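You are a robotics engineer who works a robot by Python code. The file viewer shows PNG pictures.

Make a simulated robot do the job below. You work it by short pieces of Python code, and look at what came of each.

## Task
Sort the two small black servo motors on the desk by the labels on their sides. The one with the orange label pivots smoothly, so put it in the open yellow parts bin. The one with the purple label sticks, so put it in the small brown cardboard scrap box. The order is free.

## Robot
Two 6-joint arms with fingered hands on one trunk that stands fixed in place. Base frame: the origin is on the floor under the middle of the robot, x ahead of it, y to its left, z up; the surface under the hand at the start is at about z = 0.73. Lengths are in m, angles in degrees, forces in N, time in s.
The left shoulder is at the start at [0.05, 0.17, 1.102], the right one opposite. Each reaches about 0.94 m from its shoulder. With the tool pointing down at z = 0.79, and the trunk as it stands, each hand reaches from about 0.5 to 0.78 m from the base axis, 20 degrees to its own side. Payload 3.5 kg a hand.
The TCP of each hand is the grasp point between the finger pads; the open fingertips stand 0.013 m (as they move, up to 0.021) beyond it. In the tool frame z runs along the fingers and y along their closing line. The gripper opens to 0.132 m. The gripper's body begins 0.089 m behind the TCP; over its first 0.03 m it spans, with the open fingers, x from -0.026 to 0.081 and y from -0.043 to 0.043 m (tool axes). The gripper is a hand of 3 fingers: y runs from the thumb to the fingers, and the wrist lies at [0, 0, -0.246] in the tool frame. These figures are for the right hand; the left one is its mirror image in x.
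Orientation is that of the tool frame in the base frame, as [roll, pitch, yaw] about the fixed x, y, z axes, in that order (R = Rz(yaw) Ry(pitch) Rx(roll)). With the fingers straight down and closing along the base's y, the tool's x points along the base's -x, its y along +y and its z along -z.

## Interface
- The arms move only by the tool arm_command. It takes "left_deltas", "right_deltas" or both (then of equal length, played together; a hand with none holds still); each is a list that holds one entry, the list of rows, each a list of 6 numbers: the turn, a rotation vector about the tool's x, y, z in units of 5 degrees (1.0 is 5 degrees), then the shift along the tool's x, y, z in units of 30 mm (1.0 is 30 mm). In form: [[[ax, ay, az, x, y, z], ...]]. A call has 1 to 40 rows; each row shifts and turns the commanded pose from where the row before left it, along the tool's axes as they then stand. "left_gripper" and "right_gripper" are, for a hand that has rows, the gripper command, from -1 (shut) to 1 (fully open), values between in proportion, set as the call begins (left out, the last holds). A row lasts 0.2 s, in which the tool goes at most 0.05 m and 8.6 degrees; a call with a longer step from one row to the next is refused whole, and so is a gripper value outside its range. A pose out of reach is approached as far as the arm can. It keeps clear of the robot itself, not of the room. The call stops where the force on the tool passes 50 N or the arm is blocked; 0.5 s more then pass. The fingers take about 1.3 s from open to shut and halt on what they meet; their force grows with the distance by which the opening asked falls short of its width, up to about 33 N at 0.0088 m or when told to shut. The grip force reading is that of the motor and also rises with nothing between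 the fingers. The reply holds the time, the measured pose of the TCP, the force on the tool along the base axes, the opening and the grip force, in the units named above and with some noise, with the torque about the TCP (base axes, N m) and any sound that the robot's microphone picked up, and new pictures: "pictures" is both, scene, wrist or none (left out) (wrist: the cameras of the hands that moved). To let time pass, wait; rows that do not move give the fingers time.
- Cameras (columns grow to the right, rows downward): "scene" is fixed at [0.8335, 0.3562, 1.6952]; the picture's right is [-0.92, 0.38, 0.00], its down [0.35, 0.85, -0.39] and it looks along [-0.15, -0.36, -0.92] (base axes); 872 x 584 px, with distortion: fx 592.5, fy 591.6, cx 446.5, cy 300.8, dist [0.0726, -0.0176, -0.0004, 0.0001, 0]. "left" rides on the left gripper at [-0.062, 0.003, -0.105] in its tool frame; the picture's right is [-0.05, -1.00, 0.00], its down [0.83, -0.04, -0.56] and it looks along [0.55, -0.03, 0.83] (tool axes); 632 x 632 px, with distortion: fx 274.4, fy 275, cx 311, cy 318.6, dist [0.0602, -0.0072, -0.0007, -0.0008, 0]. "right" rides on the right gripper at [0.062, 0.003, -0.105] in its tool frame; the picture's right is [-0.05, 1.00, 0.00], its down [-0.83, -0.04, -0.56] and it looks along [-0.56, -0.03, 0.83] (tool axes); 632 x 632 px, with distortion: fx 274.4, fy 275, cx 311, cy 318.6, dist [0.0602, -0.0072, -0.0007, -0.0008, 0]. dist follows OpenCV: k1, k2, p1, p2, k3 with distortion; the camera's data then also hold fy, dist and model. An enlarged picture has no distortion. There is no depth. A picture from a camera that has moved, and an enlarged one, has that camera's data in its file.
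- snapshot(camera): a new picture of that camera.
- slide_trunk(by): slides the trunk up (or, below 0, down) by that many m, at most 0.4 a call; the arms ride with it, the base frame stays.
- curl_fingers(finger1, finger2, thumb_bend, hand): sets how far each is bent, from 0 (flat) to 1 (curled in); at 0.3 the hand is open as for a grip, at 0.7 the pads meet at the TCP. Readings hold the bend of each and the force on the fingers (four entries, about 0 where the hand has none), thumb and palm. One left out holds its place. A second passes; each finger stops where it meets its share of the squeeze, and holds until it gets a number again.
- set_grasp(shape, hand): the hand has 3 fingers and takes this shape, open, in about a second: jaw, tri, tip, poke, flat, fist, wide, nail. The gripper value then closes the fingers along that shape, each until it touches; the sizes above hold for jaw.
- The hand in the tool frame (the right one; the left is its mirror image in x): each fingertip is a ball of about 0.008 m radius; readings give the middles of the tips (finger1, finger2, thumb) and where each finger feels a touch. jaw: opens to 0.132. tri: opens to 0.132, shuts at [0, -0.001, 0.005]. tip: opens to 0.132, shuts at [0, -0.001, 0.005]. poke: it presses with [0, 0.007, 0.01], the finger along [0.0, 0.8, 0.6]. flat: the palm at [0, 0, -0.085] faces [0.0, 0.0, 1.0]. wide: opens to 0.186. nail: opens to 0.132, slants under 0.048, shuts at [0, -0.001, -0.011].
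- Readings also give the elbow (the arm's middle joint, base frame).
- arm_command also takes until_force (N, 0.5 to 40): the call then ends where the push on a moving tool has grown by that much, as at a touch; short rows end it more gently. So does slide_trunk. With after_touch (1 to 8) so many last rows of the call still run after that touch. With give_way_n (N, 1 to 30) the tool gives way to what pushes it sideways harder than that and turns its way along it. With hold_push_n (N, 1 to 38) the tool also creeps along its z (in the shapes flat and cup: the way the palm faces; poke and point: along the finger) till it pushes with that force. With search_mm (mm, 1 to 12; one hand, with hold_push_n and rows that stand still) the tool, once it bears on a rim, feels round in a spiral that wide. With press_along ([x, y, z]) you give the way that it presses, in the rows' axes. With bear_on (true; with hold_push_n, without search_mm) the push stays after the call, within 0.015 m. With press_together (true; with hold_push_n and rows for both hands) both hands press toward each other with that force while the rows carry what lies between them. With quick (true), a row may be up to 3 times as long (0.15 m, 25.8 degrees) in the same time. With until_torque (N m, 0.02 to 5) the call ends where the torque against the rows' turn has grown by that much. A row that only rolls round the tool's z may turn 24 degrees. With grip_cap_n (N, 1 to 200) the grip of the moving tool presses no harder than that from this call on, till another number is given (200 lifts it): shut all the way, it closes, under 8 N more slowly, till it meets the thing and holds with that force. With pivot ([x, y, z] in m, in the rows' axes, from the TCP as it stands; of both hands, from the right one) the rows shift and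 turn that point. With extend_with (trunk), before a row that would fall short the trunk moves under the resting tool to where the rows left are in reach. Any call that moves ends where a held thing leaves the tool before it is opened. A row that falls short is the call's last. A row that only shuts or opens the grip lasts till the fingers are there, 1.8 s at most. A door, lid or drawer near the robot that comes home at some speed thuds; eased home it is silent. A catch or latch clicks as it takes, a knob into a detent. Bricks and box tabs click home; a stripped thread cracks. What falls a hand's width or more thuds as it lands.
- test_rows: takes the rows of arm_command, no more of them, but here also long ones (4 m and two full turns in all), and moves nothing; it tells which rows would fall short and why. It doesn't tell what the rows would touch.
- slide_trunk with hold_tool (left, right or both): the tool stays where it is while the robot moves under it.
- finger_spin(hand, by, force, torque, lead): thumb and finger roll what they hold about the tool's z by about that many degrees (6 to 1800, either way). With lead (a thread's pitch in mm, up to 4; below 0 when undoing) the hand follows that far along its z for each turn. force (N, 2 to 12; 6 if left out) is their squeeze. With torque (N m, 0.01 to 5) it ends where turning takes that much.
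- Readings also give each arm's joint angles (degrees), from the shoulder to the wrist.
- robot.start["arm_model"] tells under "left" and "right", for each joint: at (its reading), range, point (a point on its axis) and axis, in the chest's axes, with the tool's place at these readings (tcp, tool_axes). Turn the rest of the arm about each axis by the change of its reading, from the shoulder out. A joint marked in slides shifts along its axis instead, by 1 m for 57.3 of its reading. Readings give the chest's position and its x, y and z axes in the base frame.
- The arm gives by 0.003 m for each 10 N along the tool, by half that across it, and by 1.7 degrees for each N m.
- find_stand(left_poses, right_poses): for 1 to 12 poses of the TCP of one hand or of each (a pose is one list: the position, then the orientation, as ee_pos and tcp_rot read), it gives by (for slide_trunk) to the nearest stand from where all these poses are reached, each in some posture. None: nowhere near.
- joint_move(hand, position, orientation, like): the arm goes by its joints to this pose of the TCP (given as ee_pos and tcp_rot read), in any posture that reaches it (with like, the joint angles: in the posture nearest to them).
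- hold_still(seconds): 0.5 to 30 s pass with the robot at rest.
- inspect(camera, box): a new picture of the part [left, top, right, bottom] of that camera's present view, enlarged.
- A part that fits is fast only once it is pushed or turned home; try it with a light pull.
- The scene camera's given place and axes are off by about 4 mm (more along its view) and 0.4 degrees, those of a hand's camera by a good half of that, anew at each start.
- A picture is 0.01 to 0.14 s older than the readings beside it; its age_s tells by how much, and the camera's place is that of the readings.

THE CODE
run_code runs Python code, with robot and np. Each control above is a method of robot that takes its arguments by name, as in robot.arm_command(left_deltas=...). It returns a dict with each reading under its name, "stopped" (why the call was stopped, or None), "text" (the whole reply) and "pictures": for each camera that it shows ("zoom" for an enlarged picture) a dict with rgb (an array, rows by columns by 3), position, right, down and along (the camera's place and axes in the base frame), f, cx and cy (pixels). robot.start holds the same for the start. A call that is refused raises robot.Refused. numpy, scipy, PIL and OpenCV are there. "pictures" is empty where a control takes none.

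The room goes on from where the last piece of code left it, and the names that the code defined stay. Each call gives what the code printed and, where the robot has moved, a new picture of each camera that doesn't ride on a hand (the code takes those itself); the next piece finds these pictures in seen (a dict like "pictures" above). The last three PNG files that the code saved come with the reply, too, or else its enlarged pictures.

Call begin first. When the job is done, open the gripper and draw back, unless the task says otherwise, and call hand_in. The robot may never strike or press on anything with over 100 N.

Request:
begin()

```text
The code runs in /workdir/runs/start0.
t: 0.0
left_ee_pos: [0.5783, 0.2257, 1.0205]
left_tcp_rot: [180.0, 0.1, -179.9]
left_contact_force: [-1.0, -0.8, -0.2]
left_torque: [0.01, 0.01, -0.02]
left_finger_gap: 0.1318
left_gripper_force: 0.1
left_shape: jaw
left_bend: [0.3, 0.3, 0.3]
left_finger forces: [0.0, 0.0, 0.0, 0.0, 0.1, 0.0]
left_fingertips: [[-0.0118, 0.074, 0.0052], [0.012, 0.0742, 0.0045], [-0.0001, -0.0743, 0.0041]]
left_joint angles: [6.0, 107.3, 0.0, 7.8, 0.0, -107.3, 84.1]
left_elbow: [0.4834, 0.2121, 1.2379]
right_ee_pos: [0.5392, -0.148, 1.0831]
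right_tcp_rot: [-179.9, -0.1, -180.0]
right_contact_force: [0.0, -0.5, -0.2]
right_torque: [-0.01, 0.0, 0.0]
right_finger_gap: 0.1315
right_gripper_force: 0.1
right_shape: jaw
right_bend: [0.3, 0.3, 0.3]
right_finger forces: [0.0, 0.1, 0.1, 0.0, 0.0, 0.0]
right_fingertips: [[0.0116, 0.0738, 0.0044], [-0.0122, 0.0739, 0.0058], [0.0007, -0.0752, 0.0035]]
right_joint angles: [-2.6, 115.0, 0.0, 6.8, 0.0, -115.0, -87.4]
right_elbow: [0.4459, -0.152, 1.2858]
trunk travel left (down, up): [-0.587, 0.123]
chest position: [0.0009, -0.0002, 1.1013]
chest axes: [[1.0, 0.0, -0.0009], [0.0, 1.0, -0.0001], [0.0009, 0.0001, 1.0]]
at 0 s; pictures: scene
```

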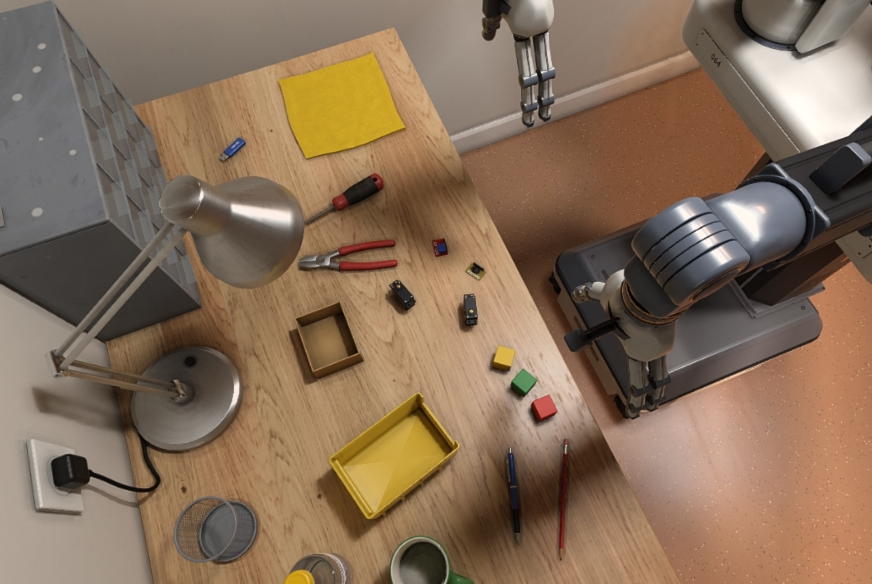

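```python
from PIL import Image
def save(p,name):
    Image.fromarray(np.asarray(p['rgb']).astype('uint8')).save(name)
print(robot.start.keys())
print(robot.start['arm_model'])
r=robot.inspect(camera='scene',box=[370,230,510,350])
print(r['text']); print({k:v for k,v in r['pictures']['zoom'].items() if k!='rgb'})
save(r['pictures']['zoom'],'z.png')
r=robot.snapshot(camera='left'); save(r['pictures']['left'],'l.png');print({k:v for k,v in r['pictures']['left'].items() if k!='rgb'})
r=robot.snapshot(camera='right'); save(r['pictures']['right'],'r.png')
print({k:v for k,v in robot.start['pictures']['scene'].items() if k!='rgb'})
```

```text
dict_keys(['stopped', 'text', 't', 'left_ee_pos', 'left_tcp_rot', 'left_contact_force', 'left_torque', 'left_finger_gap', 'left_gripper_force', 'left_shape', 'left_bend', 'left_finger forces', 'left_fingertips', 'left_joint angles', 'left_elbow', 'right_ee_pos', 'right_tcp_rot', 'right_contact_force', 'right_torque', 'right_finger_gap', 'right_gripper_force', 'right_shape', 'right_bend', 'right_finger forces', 'right_fingertips', 'right_joint angles', 'right_elbow', 'trunk travel left (down, up)', 'chest position', 'chest axes', 'pictures', 'arm_model'])
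{'left': {'at': [5.99, 107.3, 0.0, 7.79, 0.02, -107.26, 84.1], 'range': [[-107.0, 107.0], [38.0, 138.0], [0.0, 0.0], [0.0, 16.0], [-164.0, 164.0], [-115.0, 115.0], [-172.0, 172.0]], 'point': [[0.0491, 0.1699, -0.1292], [0.049, 0.1699, 0.0008], [0.3338, 0.1998, 0.0903], [0.4818, 0.2153, 0.1368], [0.4818, 0.2153, 0.1368], [0.5767, 0.2252, 0.1666], [0.5768, 0.2252, 0.1016]], 'axis': [[-0.0009, -0.0001, 1.0], [0.1043, -0.9945, 0.0], [0.0, 0.0, 0.0], [0.9493, 0.0995, 0.2982], [-0.9493, -0.0995, -0.2982], [0.1042, -0.9946, 0.0004], [-0.0017, 0.0002, 1.0]], 'slides': [False, False, False, True, False, False, False], 'tcp': [0.5771, 0.2252, -0.0797], 'tool_axes': [[-1.0, -0.0014, -0.0017], [-0.0014, 1.0, -0.0002], [0.0017, -0.0002, -1.0]]}, 'right': {'at': [-2.61, 115.04, 0.0, 6.83, 0.0, -115.04, -87.4], 'range': [[-107.0, 107.0], [38.0, 138.0], [0.0, 0.0], [0.0, 16.0], [-164.0, 164.0], [-115.0, 115.0], [-172.0, 172.0]], 'point': [[0.0491, -0.1701, -0.1292], [0.049, -0.1701, 0.0008], [0.3204, -0.1578, 0.128], [0.4464, -0.152, 0.1871], [0.4464, -0.152, 0.1871], [0.5368, -0.1479, 0.2295], [0.5369, -0.1479, 0.1645]], 'axis': [[0.0009, 0.0001, -1.0], [0.0455, -0.999, -0.0001], [0.0, 0.0, 0.0], [0.9047, 0.0412, 0.4241], [0.9047, 0.0412, 0.4241], [0.0455, -0.999, 0.0], [0.0009, 0.0001, -1.0]], 'slides': [False, False, False, True, False, False, False], 'tcp': [0.5371, -0.1479, -0.0169], 'tool_axes': [[-1.0, 0.0, -0.0009], [0.0, 1.0, 0.0001], [0.0009, 0.0001, -1.0]]}}
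4.86 times; it has an f, cx and cy of its own
{'position': array([0.8335, 0.3562, 1.6952]), 'right': array([-0.9238,  0.3828,  0.    ]), 'down': array([ 0.3529,  0.8517, -0.3874]), 'along': array([-0.1483, -0.3579, -0.9219]), 'f': 2878.1, 'cx': 467.3, 'cy': 344.0, 'age_s': 0.077}
{'position': array([0.6412, 0.2298, 1.1246]), 'right': array([ 5.320e-02, -9.986e-01,  5.000e-04]), 'down': array([-0.8304, -0.044 ,  0.5554]), 'along': array([-0.5545, -0.03  , -0.8316]), 'f': 274.4, 'cx': 311.0, 'cy': 318.6, 'fy': 275.0, 'dist': array([ 0.0602, -0.0072, -0.0007, -0.0008,  0.    ]), 'model': 'radial', 'age_s': 0.032}
{'position': array([0.8335, 0.3562, 1.6952]), 'right': array([-0.9238,  0.3828,  0.    ]), 'down': array([ 0.3529,  0.8517, -0.3874]), 'along': array([-0.1483, -0.3579, -0.9219]), 'f': 592.5, 'cx': 446.5, 'cy': 300.8, 'fy': 591.6, 'dist': array([ 0.0726, -0.0176, -0.0004,  0.0001,  0.    ]), 'model': 'radial', 'age_s': 0.077}
at 0 s; pictures: z.png, l.png, r.png
```

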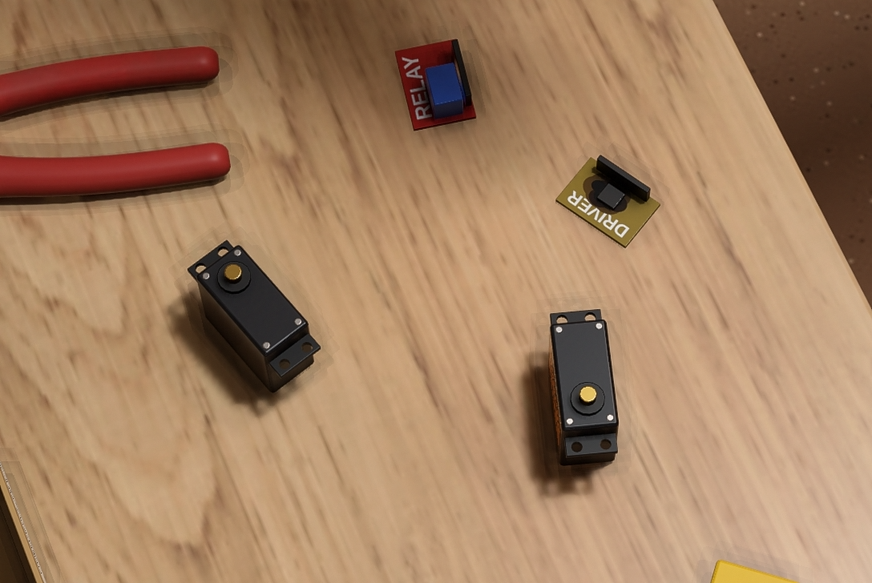

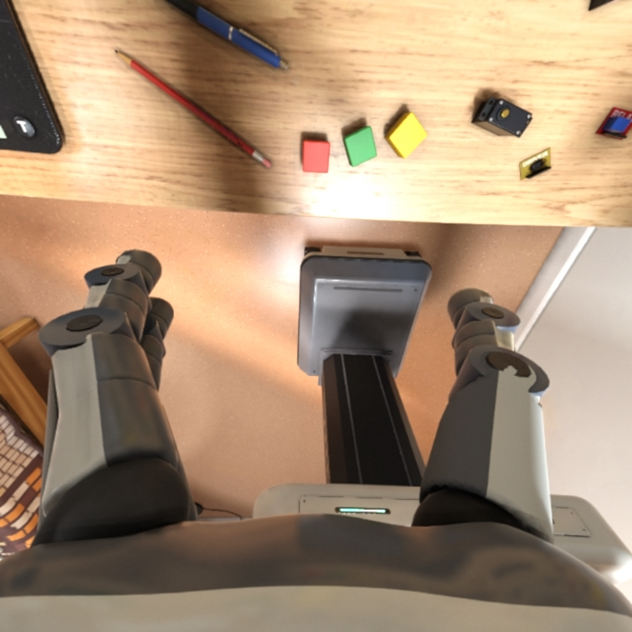

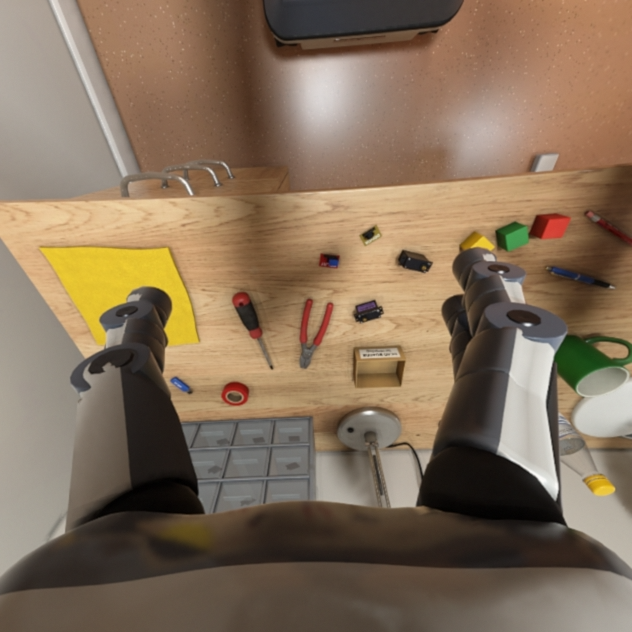

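```python
import cv2
def ray(p,u,v):
    fx=p['f'];fy=p.get('fy',fx)
    K=np.array([[fx,0,p['cx']],[0,fy,p['cy']],[0,0,1.]])
    d=p.get('dist',None)
    if d is None: x=(u-p['cx'])/fx;y=(v-p['cy'])/fy
    else: x,y=cv2.undistortPoints(np.array([[[u,v]]],float),K,np.array(d,float))[0,0]
    w=np.array(p['along'])+x*np.array(p['right'])+y*np.array(p['down'])
    return np.array(p['position']),w/np.linalg.norm(w)
def onz(p,u,v,z):
    o,w=ray(p,u,v); return o+w*(z-o[2])/w[2]
def tri(*obs):
    A=np.zeros((3,3));b=np.zeros(3);rs=[]
    for p,u,v in obs:
        o,w=ray(p,u,v);M=np.eye(3)-np.outer(w,w);A+=M;b+=M@o;rs.append((o,M))
    X=np.linalg.solve(A,b)
    return X,[float(np.linalg.norm(M@(X-o))) for o,M in rs]
def proj(p,X):
    d=np.array(X)-p['position'];c=np.array([d@p['right'],d@p['down'],d@p['along']])
    fx=p['f'];fy=p.get('fy',fx)
    K=np.array([[fx,0,p['cx']],[0,fy,p['cy']],[0,0,1.]])
    return cv2.projectPoints(c[None],np.zeros(3),np.zeros(3),K,np.array(p.get('dist',np.zeros(5)),float))[0][0,0]
np.set_printoptions(precision=4,suppress=True)
def zoom(cam,box,name):
    p=robot.inspect(camera=cam,box=box)['pictures']['zoom'];save(p,name);return p
zs=zoom('scene',[370,230,510,350],'zs.png')
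zr=zoom('right',[330,230,450,350],'zr.png')
zl=zoom('left',[450,70,570,190],'zl.png')
S0=robot.start['pictures']['scene']
```

```text
at 0 s; pictures: zs.png, zr.png, zl.png
```

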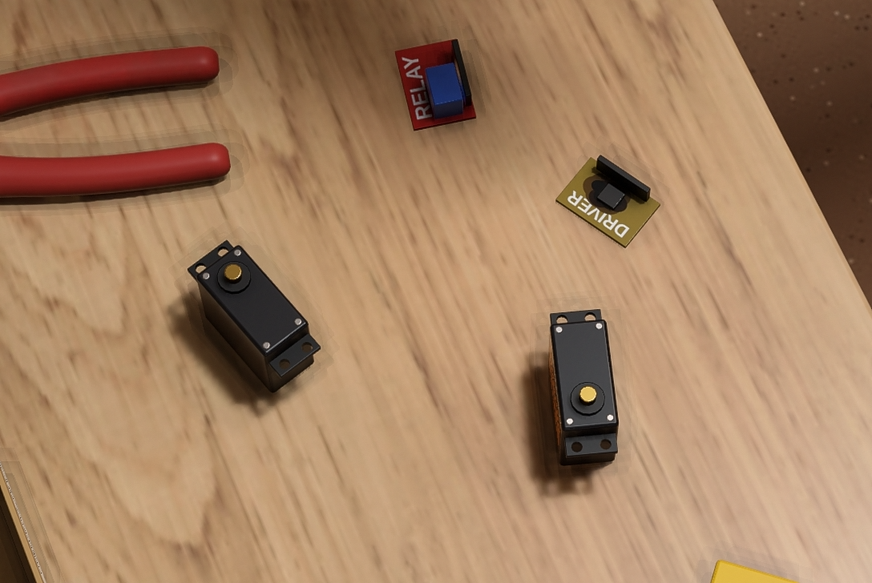

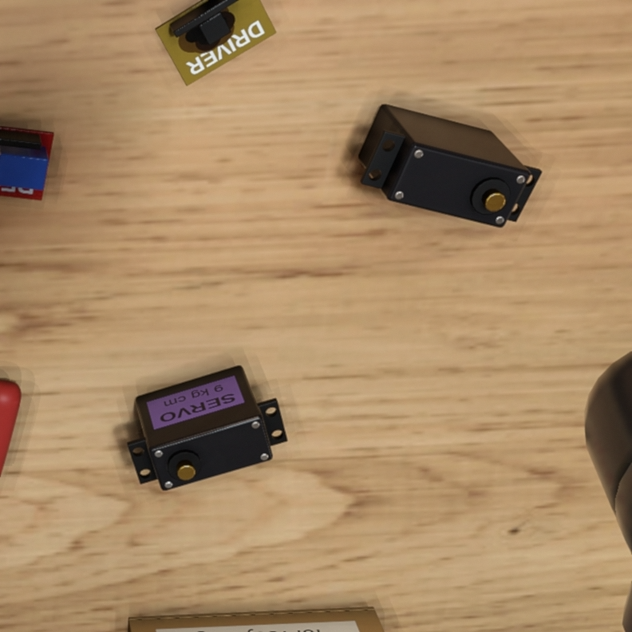

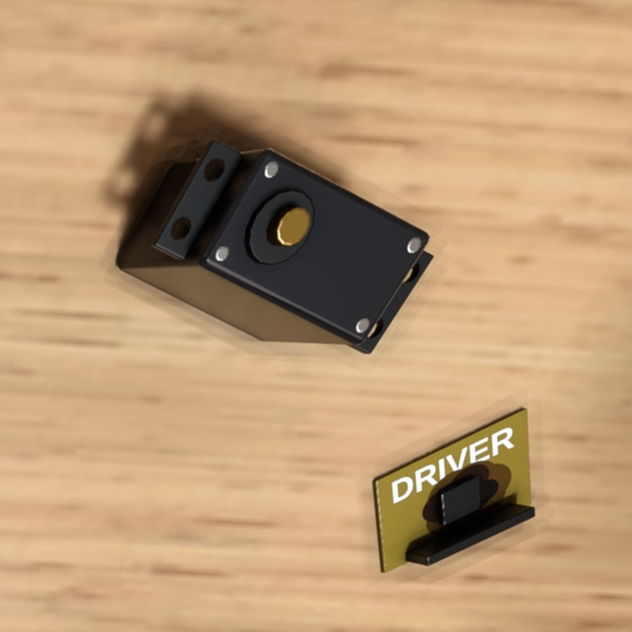

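```python
A=[tri((zs,559,329),(zr,399,195),(zl,413,245)),tri((zs,599,326),(zr,418,154),(zl,362,326)),tri((zs,570,421),(zr,500,220),(zl,271,169)),tri((zs,610,417),(zr,521,179),(zl,222,254)),tri((zs,588,395),(zr,495,202),(zl,292,228))]
for a in A:print(a)
B=[tri((zs,206,276),(zr,168,485)),tri((zs,237,253),(zr,158,454)),tri((zs,267,345),(zr,264,457)),tri((zs,298,322),(zr,255,425)),tri((zs,233,272),(zr,186,472))]
for a in B:print(a)
print('driver',tri((zs,626,247),(zr,276,33),(zl,373,480)),tri((zs,556,201),(zr,187,84),(zl,526,408)))
z2=zoom('scene',[270,280,480,530],'z2.png')
z3=zoom('right',[320,320,440,470],'z3.png')
z4=zoom('scene',[440,290,500,335],'z4.png')
```

```text
(array([0.6587, 0.003 , 0.7654]), [0.006607926249908303, 0.005954633181701212, 0.004706105518266606])
(array([0.6454, 0.0071, 0.7653]), [0.00670034088276901, 0.006192306171215994, 0.004483504815313638])
(array([0.6688, 0.0359, 0.7654]), [0.006597966710872766, 0.00607630409238977, 0.004482021877175433])
(array([0.6554, 0.0399, 0.7654]), [0.006570669484369207, 0.006053255439526849, 0.00438219880959445])
(array([0.6601, 0.0311, 0.7707]), [0.006446349915842661, 0.0061793170213257104, 0.004198285927028182])
(array([ 0.7621, -0.0649,  0.7715]), [0.0038457136173174395, 0.0038457136173173636])
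(array([ 0.7489, -0.0689,  0.7717]), [0.003865304426866985, 0.003865304426867056])
(array([ 0.7521, -0.0324,  0.7711]), [0.004250262437544159, 0.004250262437544274])
(array([ 0.739 , -0.0365,  0.771 ]), [0.004303845340266685, 0.004303845340266693])
(array([ 0.7533, -0.0601,  0.777 ]), [0.0037767486967526533, 0.0037767486967527145])
driver (array([ 0.6168, -0.0309,  0.7301]), [0.007339596989839982, 0.006592448976103618, 0.005008472287838597]) (array([ 0.6325, -0.0583,  0.7301]), [0.0066424230394467754, 0.005827870222771301, 0.004643711090952107])
at 0 s; pictures: z2.png, z3.png, z4.png
```

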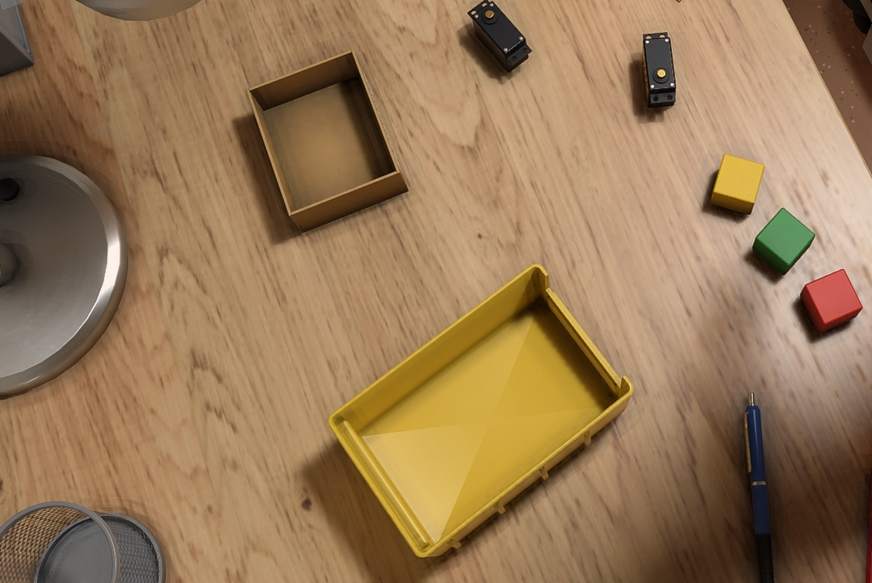

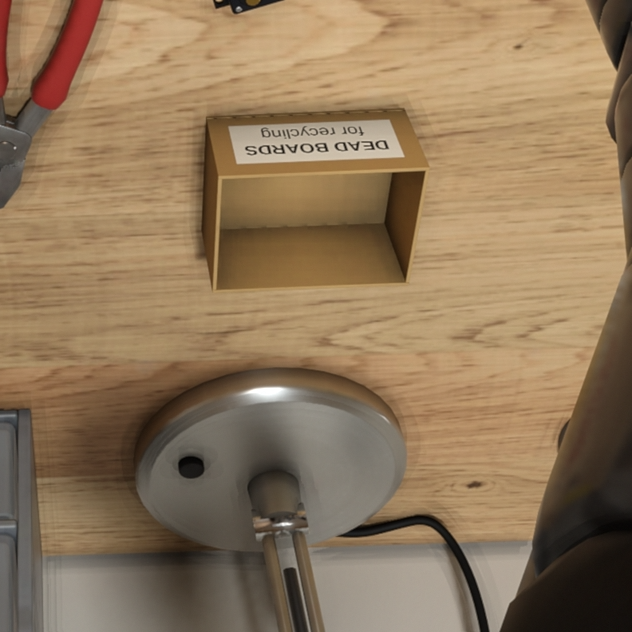

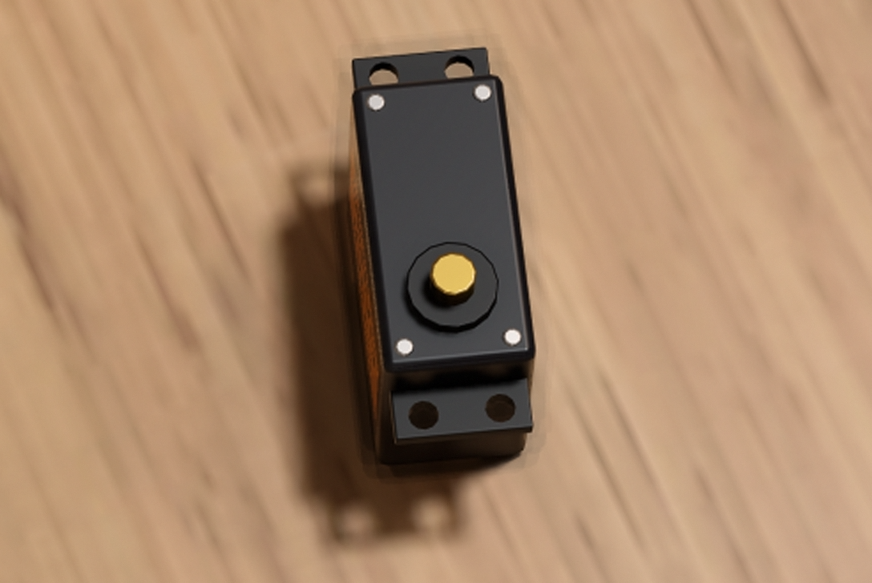

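```python
from scipy.spatial.transform import Rotation as Rot
for c in [tri((z2,352,52),(z3,219,176)),tri((z2,400,172),(z3,428,169)),tri((z2,290,215),(z3,407,282)),tri((z2,249,90),(z3,214,290))]: print('box',c)
state=dict(robot.start)
def upd(r):
    state.update({k:v for k,v in r.items() if k!='pictures'}); return r
def pose(h):
    return np.array(state[h+'_ee_pos']),Rot.from_euler('xyz',state[h+'_tcp_rot'],degrees=True).as_matrix()
R0=np.diag([-1.,1,-1])
def Rz(a):return Rot.from_euler('z',a,degrees=True).as_matrix()
def Ry(a):return Rot.from_euler('y',a,degrees=True).as_matrix()
def Rx(a):return Rot.from_euler('x',a,degrees=True).as_matrix()
def eul(R):return Rot.from_matrix(R).as_euler('xyz',degrees=True).tolist()
cmd={h:pose(h) for h in('left','right')}
def mkrows(p0,Ra,p1,Rb,step=0.02,ang=5):
    rv=Rot.from_matrix(Ra.T@Rb).as_rotvec()
    n=max(1,int(np.ceil(max(np.linalg.norm(p1-p0)/step,np.degrees(np.linalg.norm(rv))/ang))))
    rows=[];R=Ra.copy()
    for i in range(n):
        d=R.T@((p1-p0)/n)
        rows.append(list(np.degrees(rv/n)/5)+list(d/0.03))
        R=R@Rot.from_rotvec(rv/n).as_matrix()
    return [[float(x) for x in r] for r in rows]
def show(h):
    s=state
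    print('t',s['t'],'stopped',s['stopped'],h,s[h+'_ee_pos'],s[h+'_tcp_rot'],'F',s[h+'_contact_force'],'gap',s[h+'_finger_gap'],'gf',s[h+'_gripper_force'],'q',s[h+'_joint angles'],'chest z',s['chest position'][2])
def go(h,p,R=None,step=0.02,ang=5,grip=None,test=False,**kw):
    p0,Ra=pose(h)
    if R is None:R=Ra
    rows=mkrows(p0,Ra,np.array(p,float),R,step,ang)
    if test:
        r=robot.test_rows(**{h+'_deltas':[rows]});print(r['text']);return r
    a={h+'_deltas':[rows]}
    if grip is not None:a[h+'_gripper']=grip
    r=upd(robot.arm_command(**a,**kw));show(h);return r
def snap(c,name=None):
    p=robot.snapshot(camera=c)['pictures'][c]
    if name:save(p,name)
    return p
go('right',[0.62,-0.15,1.10],Ry(-35)@R0,test=True)
r=go('right',[0.62,-0.15,1.10],Ry(-35)@R0)
R1=snap('right','r.png')
```

```text
box (array([ 0.854 , -0.0703,  0.7755]), [0.0033089187820434665, 0.0033089187820434657])
box (array([0.853 , 0.0272, 0.776 ]), [0.004540104318212086, 0.004540104318212122])
box (array([0.9318, 0.0274, 0.7737]), [0.0035055176692465446, 0.0035055176692467055])
box (array([ 0.9302, -0.07  ,  0.7763]), [0.00309785564971379, 0.0030978556497135994])
every row is in reach
right fingertips at the last pose, as now bent (base frame): [[0.612, -0.076, 1.091], [0.632, -0.076, 1.104], [0.621, -0.225, 1.098]]
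t 2.8 stopped None right [0.619, -0.1505, 1.1007] [-179.9, 34.9, 180.0] F [0.9, -0.3, 0.3] gap 0.1315 gf 0.1 q [-2.6, 115.2, 0.0, 3.0, -1.5, -80.3, -87.6] chest z 1.1013
at 3 s; pictures: scene, r.png
```

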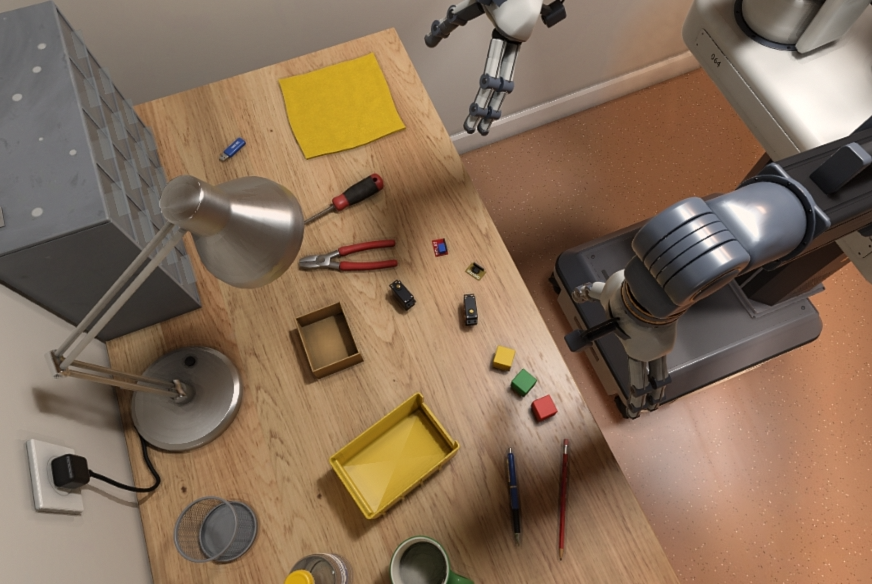

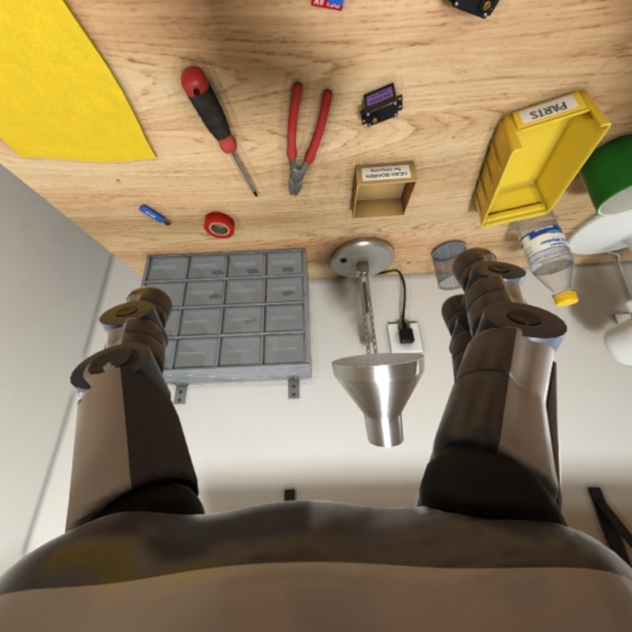

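```python
print('rim',tri((S0,249,233),(R1,378,361)),'top',tri((S0,182,198),(R1,386,444)))
X=tri((S0,249,233),(R1,378,361))[0]
print(np.linalg.norm(X-R1['position'])*46/274.4, np.linalg.norm(X-S0['position'])*55/592)
z5=zoom('right',[340,70,440,230],'z5.png')
z6=zoom('right',[460,70,632,240],'z6.png')
print(z5['f'],z6['f'])
```

```text
rim (array([ 0.9174, -0.0611,  1.0632]), [0.0009121723860131129, 0.0009121723860128304]) top (array([ 0.9542, -0.055 ,  1.1744]), [0.0017579903437071264, 0.0017579903437072609])
0.07150434549161373 0.07079047709140335
1148.5 1071.6
at 3 s; pictures: z5.png, z6.png
```

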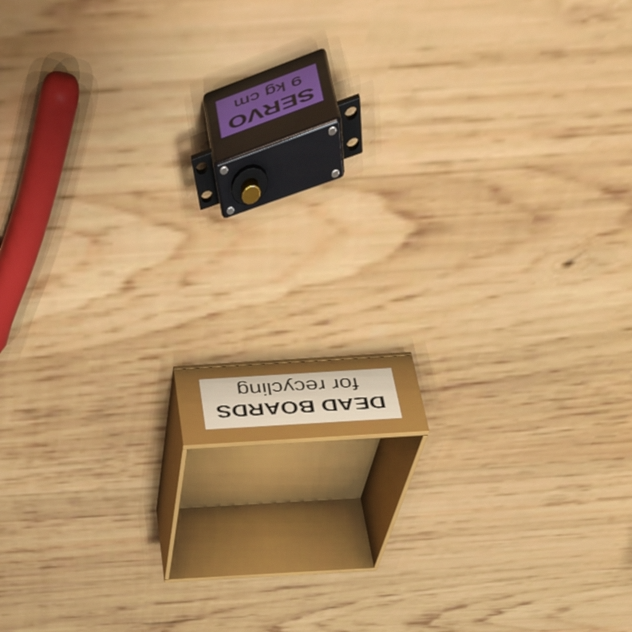

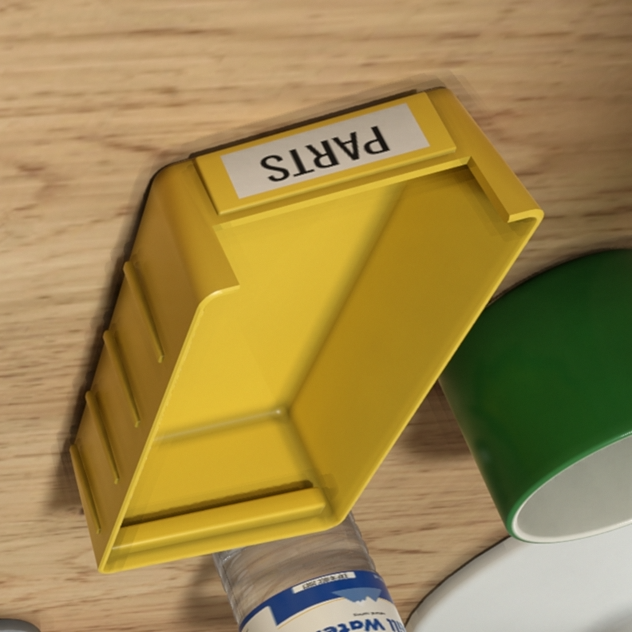

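```python
for a,b in [((537,265),(203,300)),((633,385),(542,213)),((425,557),(337,526)),((330,420),(102,572))]: print('bin',tri((z2,*a),(z6,*b)))
for a,b,c in [((352,52),(219,176),(184,447)),((400,172),(428,169),(428,432)),((290,215),(407,282),(375,567)),((249,90),(214,290),(165,579))]: print('box',tri((z2,*a),(z3,*b),(z5,*c)),tri((z3,*b),(z5,*c)))
for a,b,c in [((206,276),(168,485),(230,211)),((237,253),(158,454),(224,170)),((267,345),(264,457),(336,174)),((298,322),(255,425),(332,131))]: print('B',tri((zs,*a),(zr,*b),(z5,*c)),tri((zr,*b),(z5,*c)))
print('bottom',tri((z3,206,117),(z5,174,367)),tri((z3,404,108),(z5,411,352)))
print('mug',onz(S0,420,566,0.825),'bottle',tri((S0,300,580),(R1,566,298)))
```

```text
bin (array([0.794 , 0.1306, 0.8078]), [0.007637102231771115, 0.007637102231771132])
bin (array([0.7671, 0.226 , 0.8091]), [0.007604463951874654, 0.007604463951874375])
bin (array([0.9219, 0.2703, 0.8064]), [0.008269885216165163, 0.008269885216165035])
bin (array([0.9476, 0.1728, 0.8067]), [0.006444950318659621, 0.006444950318659527])
box (array([ 0.8551, -0.0707,  0.7792]), [0.005550759367715355, 0.002666489542746982, 0.005093983197726097]) (array([ 0.7248, -0.0988,  0.9207]), [0.002140245515187335, 0.0021402455151870938])
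box (array([0.8545, 0.0262, 0.7791]), [0.00702631816618149, 0.0029651247520427904, 0.005418051083924217]) (array([0.8107, 0.0024, 0.8291]), [0.002327219428875073, 0.00232721942887485])
box (array([0.9329, 0.0264, 0.7767]), [0.005851571727502301, 0.002286906643774567, 0.005083160839244627]) (array([ 0.865 , -0.0024,  0.8392]), [0.0022013326967628036, 0.0022013326967631197])
box (array([ 0.931 , -0.0707,  0.7793]), [0.005210115058288278, 0.002079982966703349, 0.004589496041068305]) (array([ 0.8031, -0.0938,  0.8944]), [0.0014836425275068445, 0.0014836425275069657])
B (array([ 0.7638, -0.0654,  0.7749]), [0.006221063305663237, 0.002752632267836764, 0.005305382715986819]) (array([ 0.7503, -0.072 ,  0.798 ]), [0.002846650894086718, 0.002846650894086436])
B (array([ 0.7506, -0.0694,  0.775 ]), [0.00616160219637098, 0.0027771276902735925, 0.005152294494241543]) (array([ 0.7518, -0.0718,  0.7771]), [0.0027635071435950075, 0.0027635071435948982])
B (array([ 0.754 , -0.033 ,  0.7745]), [0.00676984370600141, 0.002957485935307005, 0.005602920810488192]) (array([ 0.7477, -0.039 ,  0.788 ]), [0.002926242004156336, 0.0029262420041561627])
B (array([ 0.741 , -0.0372,  0.7742]), [0.006870210993176683, 0.002885586382508563, 0.005652130057887127]) (array([ 0.7479, -0.0377,  0.7677]), [0.002884478383470918, 0.002884478383470745])
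bottom (array([ 0.7417, -0.0957,  0.8732]), [0.0022517337646887643, 0.0022517337646888445]) (array([0.8166, 0.0056, 0.7836]), [0.0026801825362485062, 0.0026801825362484342])
mug [0.8722 0.3578 0.825 ] bottle (array([1.0022, 0.3143, 0.9364]), [0.004857178510001728, 0.004857178510002043])
at 3 s; pictures: none, as the robot has not moved
```

```python
def RR(head,tilt): return Rz(head)@Ry(-tilt)@R0
r=go('right',[0.55,-0.33,1.10],RR(0,15),step=0.03)
go('left',[0.73,0.16,1.0],RR(0,60),test=True)
r=go('left',[0.73,0.16,1.0],RR(0,60),grip=0.034/0.066-1)
print(r['text'])
L1=snap('left','l.png')
S1=snap('scene')
c=proj(S1,[0.68,0.16,1.03]);print(c)
zh=zoom('scene',[int(c[0]-120),int(c[1]-90),int(c[0]+120),int(c[1]+90)],'zh.png')
P1=pose('left');T1=state['left_fingertips']
```

```text
t 4.7 stopped None right [0.55, -0.327, 1.0986] [179.8, 15.1, 179.9] F [0.0, 0.2, -0.5] gap 0.1315 gf 0.1 q [20.0, 116.9, 0.0, 5.6, 5.5, -102.6, -108.0] chest z 1.1013
every row is in reach
left fingertips at the last pose, as now bent (base frame): [[0.74, 0.233, 1.009], [0.729, 0.233, 0.988], [0.734, 0.084, 0.999]]
t 8.4 stopped None left [0.7309, 0.1614, 1.0008] [179.5, 59.9, 179.8] F [0.3, 1.1, -0.4] gap 0.0337 gf 0.0 q [-1.3, 92.9, 0.0, 2.7, -2.6, -33.0, 92.7] chest z 1.1013
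t: 8.4
left_ee_pos: [0.7309, 0.1614, 1.0008]
left_tcp_rot: [179.5, 59.9, 179.8]
left_contact_force: [0.3, 1.1, -0.4]
left_torque: [-0.04, -0.02, 0.01]
left_finger_gap: 0.0337
left_gripper_force: 0.0
left_shape: jaw
left_bend: [0.6, 0.6, 0.6]
left_finger forces: [0.1, 0.0, 0.1, 0.0, 0.0, 0.1]
left_fingertips: [[-0.0116, 0.0239, 0.0048], [0.0121, 0.0254, 0.0051], [0.0, -0.0262, 0.0036]]
left_joint angles: [-1.3, 92.9, 0.0, 2.7, -2.6, -33.0, 92.7]
left_elbow: [0.4162, 0.1635, 1.1195]
right_ee_pos: [0.5503, -0.3274, 1.0981]
right_tcp_rot: [179.9, 15.1, 179.9]
right_contact_force: [-0.5, 1.1, 0.9]
right_torque: [-0.02, -0.02, -0.02]
right_finger_gap: 0.1315
right_gripper_force: 0.0
right_shape: jaw
right_bend: [0.3, 0.3, 0.3]
right_finger forces: [0.0, 0.0, 0.1, 0.0, 0.0, 0.0]
right_fingertips: [[0.0116, 0.0738, 0.0044], [-0.0122, 0.0739, 0.0058], [0.0007, -0.0752, 0.0035]]
right_joint angles: [20.0, 116.9, 0.0, 5.6, 5.3, -102.5, -108.0]
right_elbow: [0.4017, -0.2995, 1.2926]
left joints allow a turn about the tool's z of: [260.0, -80.0]
trunk travel left (down, up): [-0.587, 0.123]
chest position: [0.0008, -0.0005, 1.1013]
chest axes: [[1.0, 0.0, -0.0008], [0.0, 1.0, 0.0002], [0.0008, -0.0002, 1.0]]
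[502.5032 331.3347]
at 8 s; pictures: scene, l.png, zh.png
```

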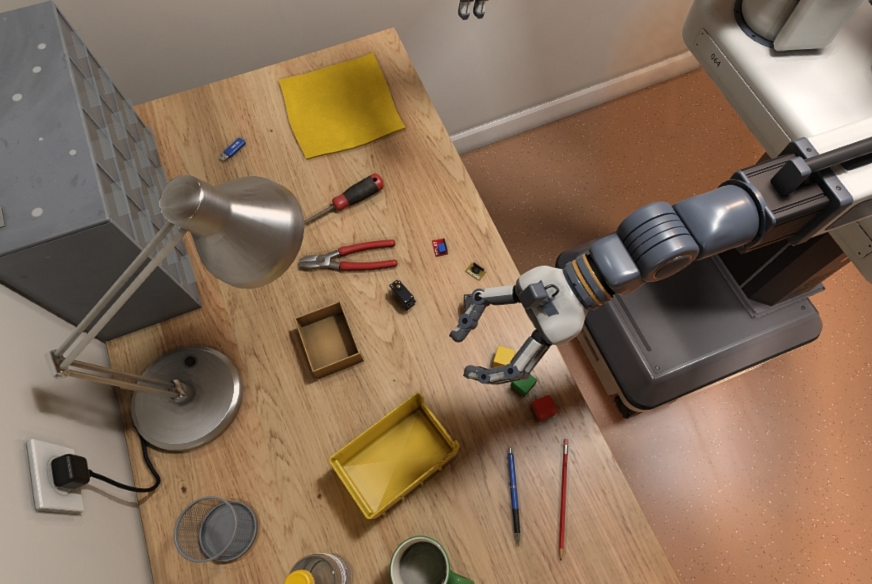

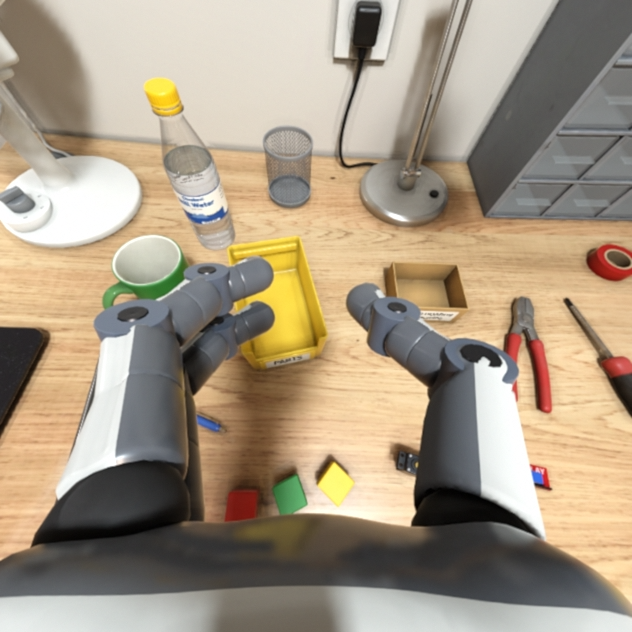

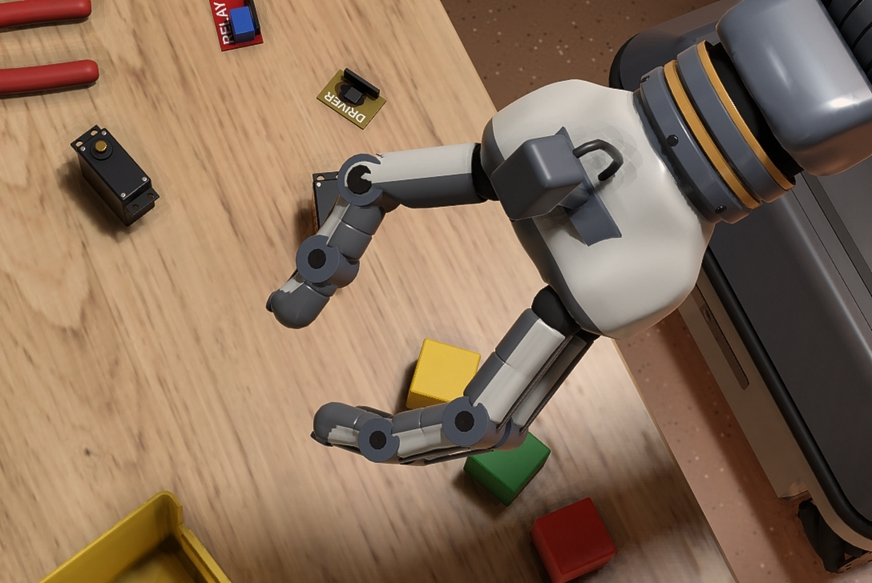

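```python
def onplane_tool(p,u,v,P,x):
    o,w=ray(p,u,v);o=P[1].T@(o-P[0]);w=P[1].T@w
    return o+w*(x-o[0])/w[0]
for n,uv,x in [('th tip',(300,308),0),('th j2',(316,259),-.01),('th j1',(359,180),-.011),('th j1 out',(352,156),-.011),('th j2 out',(298,248),-.01),('th base out',(472,143),0),('f tip',(333,421),-.012),('f j2',(377,440),-.022),('f j1',(465,421),-.023),('f j1 out',(474,444),-.023),('f j2 out',(384,461),-.022),('f base',(570,335),-.012)]:
    print(n,onplane_tool(zh,*uv,P1,x))
z7=zoom('left',[200,220,340,380],'z7.png')
z8=zoom('left',[375,235,485,345],'z8.png')
```

```text
th tip [ 0.     -0.0238 -0.0065]
th j2 [-0.01   -0.0337 -0.0244]
th j1 [-0.011  -0.0512 -0.0533]
th j1 out [-0.011  -0.0608 -0.0549]
th j2 out [-0.01   -0.0413 -0.0197]
th base out [ 0.     -0.0443 -0.0954]
f tip [-0.012   0.0242 -0.0046]
f j2 [-0.022   0.0409 -0.021 ]
f j1 [-0.023   0.0507 -0.054 ]
f j1 out [-0.023   0.0593 -0.0534]
f j2 out [-0.022   0.0488 -0.0201]
f base [-0.012   0.0397 -0.0985]
at 8 s; pictures: z7.png, z8.png
```

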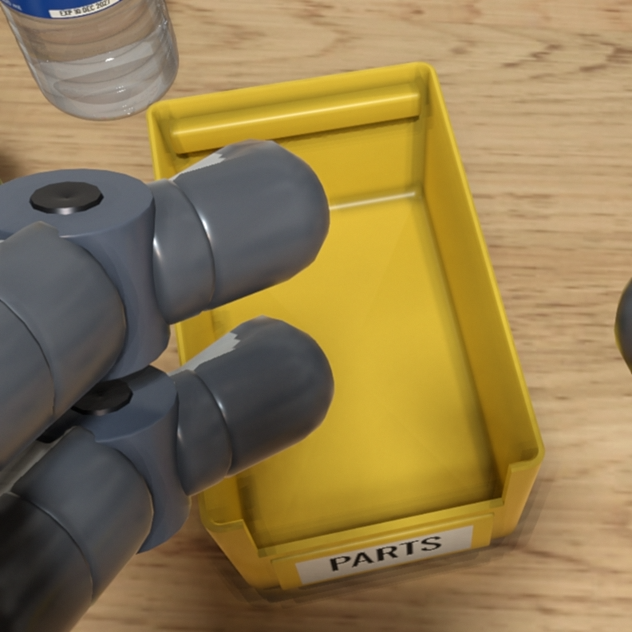

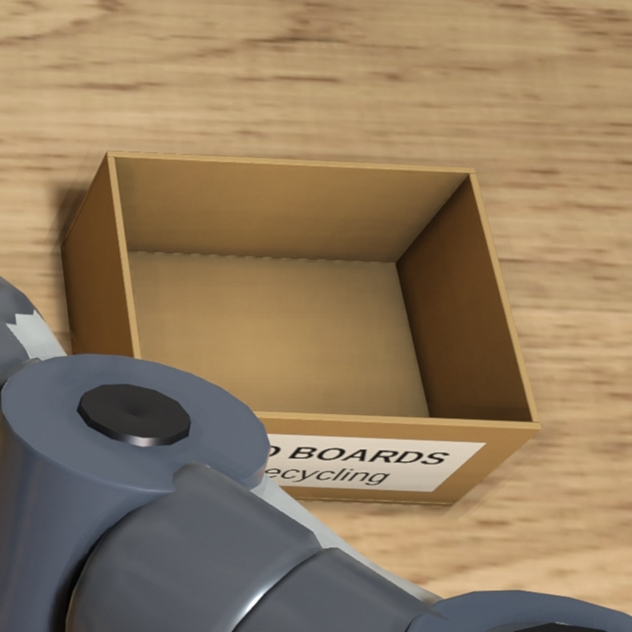

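```python
print('notch',tri((z7,257,549),(z6,470,160)),tri((z7,503,499),(z6,219,222)))
for a,b,c in [((537,265),(203,300),(541,455)),((425,557),(337,526),(149,106)),((330,420),(102,572),(430,64))]: print('bin',tri((z2,*a),(z6,*b),(z7,*c)),tri((z6,*b),(z7,*c)))
r=go('left',[0.68,0.12,0.96],RR(-30,10),grip=0.08/0.066-1,ang=6)
go('left',[0.72,0.04,0.89],RR(-107,0),test=True,ang=6)
r=go('left',[0.72,0.04,0.89],RR(-107,0),ang=6)
L2=snap('left','l.png')
```

```text
notch (array([0.7817, 0.2231, 0.7665]), [0.002286844271285236, 0.002286844271285071]) (array([0.8007, 0.1445, 0.7671]), [0.0007460420816727667, 0.0007460420816729201])
bin (array([0.7961, 0.1328, 0.8078]), [0.008253949484794501, 0.007815413844100784, 0.0042631883288780665]) (array([0.8056, 0.134 , 0.7985]), [0.0024585075551832266, 0.0024585075551829946])
bin (array([0.9223, 0.271 , 0.8075]), [0.008304495514655471, 0.008403281245747348, 0.002003718398561379]) (array([0.936 , 0.2759, 0.7976]), [0.0028506930579784867, 0.0028506930579782733])
bin (array([0.9483, 0.1742, 0.8073]), [0.00620723913079339, 0.006972161446471933, 0.0025056362549033266]) (array([0.9606, 0.1762, 0.7988]), [0.0022207809380758057, 0.0022207809380760737])
t 10.9 stopped None left [0.6809, 0.1175, 0.9615] [-179.9, 10.2, 149.6] F [-0.1, 0.9, -0.3] gap 0.0795 gf 0.1 q [-2.8, 99.8, 0.0, 10.4, 4.9, -90.8, 62.8] chest z 1.1013
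every row is in reach
left fingertips at the last pose, as now bent (base frame): [[0.761, 0.015, 0.884], [0.768, 0.038, 0.884], [0.672, 0.055, 0.884]]
t 13.8 stopped None left [0.7192, 0.0385, 0.8877] [-180.0, -0.2, 73.0] F [-0.2, -0.4, 0.1] gap 0.0795 gf 0.0 q [-11.1, 92.8, 0.0, 14.9, -0.1, -92.8, -5.8] chest z 1.1014
at 14 s; pictures: scene, l.png
```

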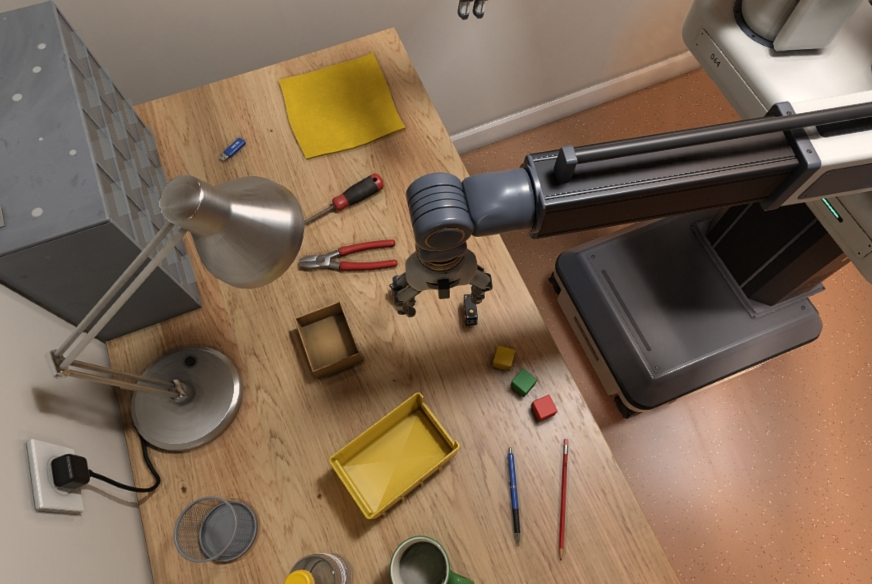

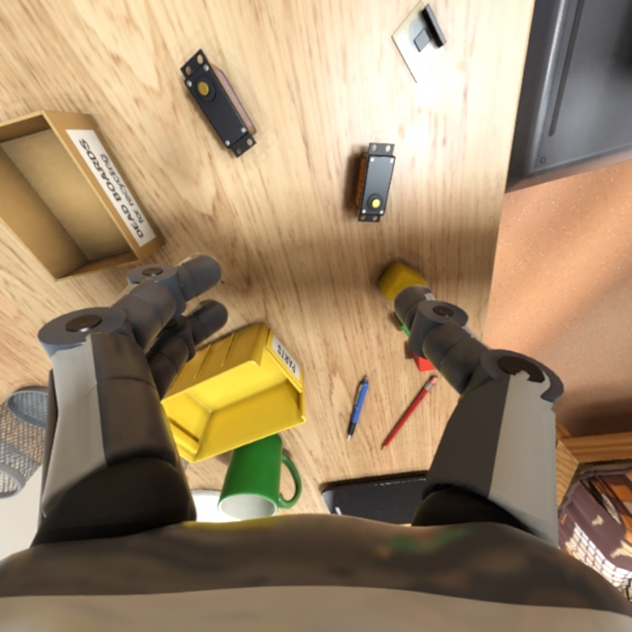

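```python
a2=zoom('left',[320,128,430,238],'a2.png')
b2=zoom('left',[160,42,280,162],'b2.png')
c2=zoom('left',[150,305,320,475],'c2.png')
```

```text
at 14 s; pictures: a2.png, b2.png, c2.png
```

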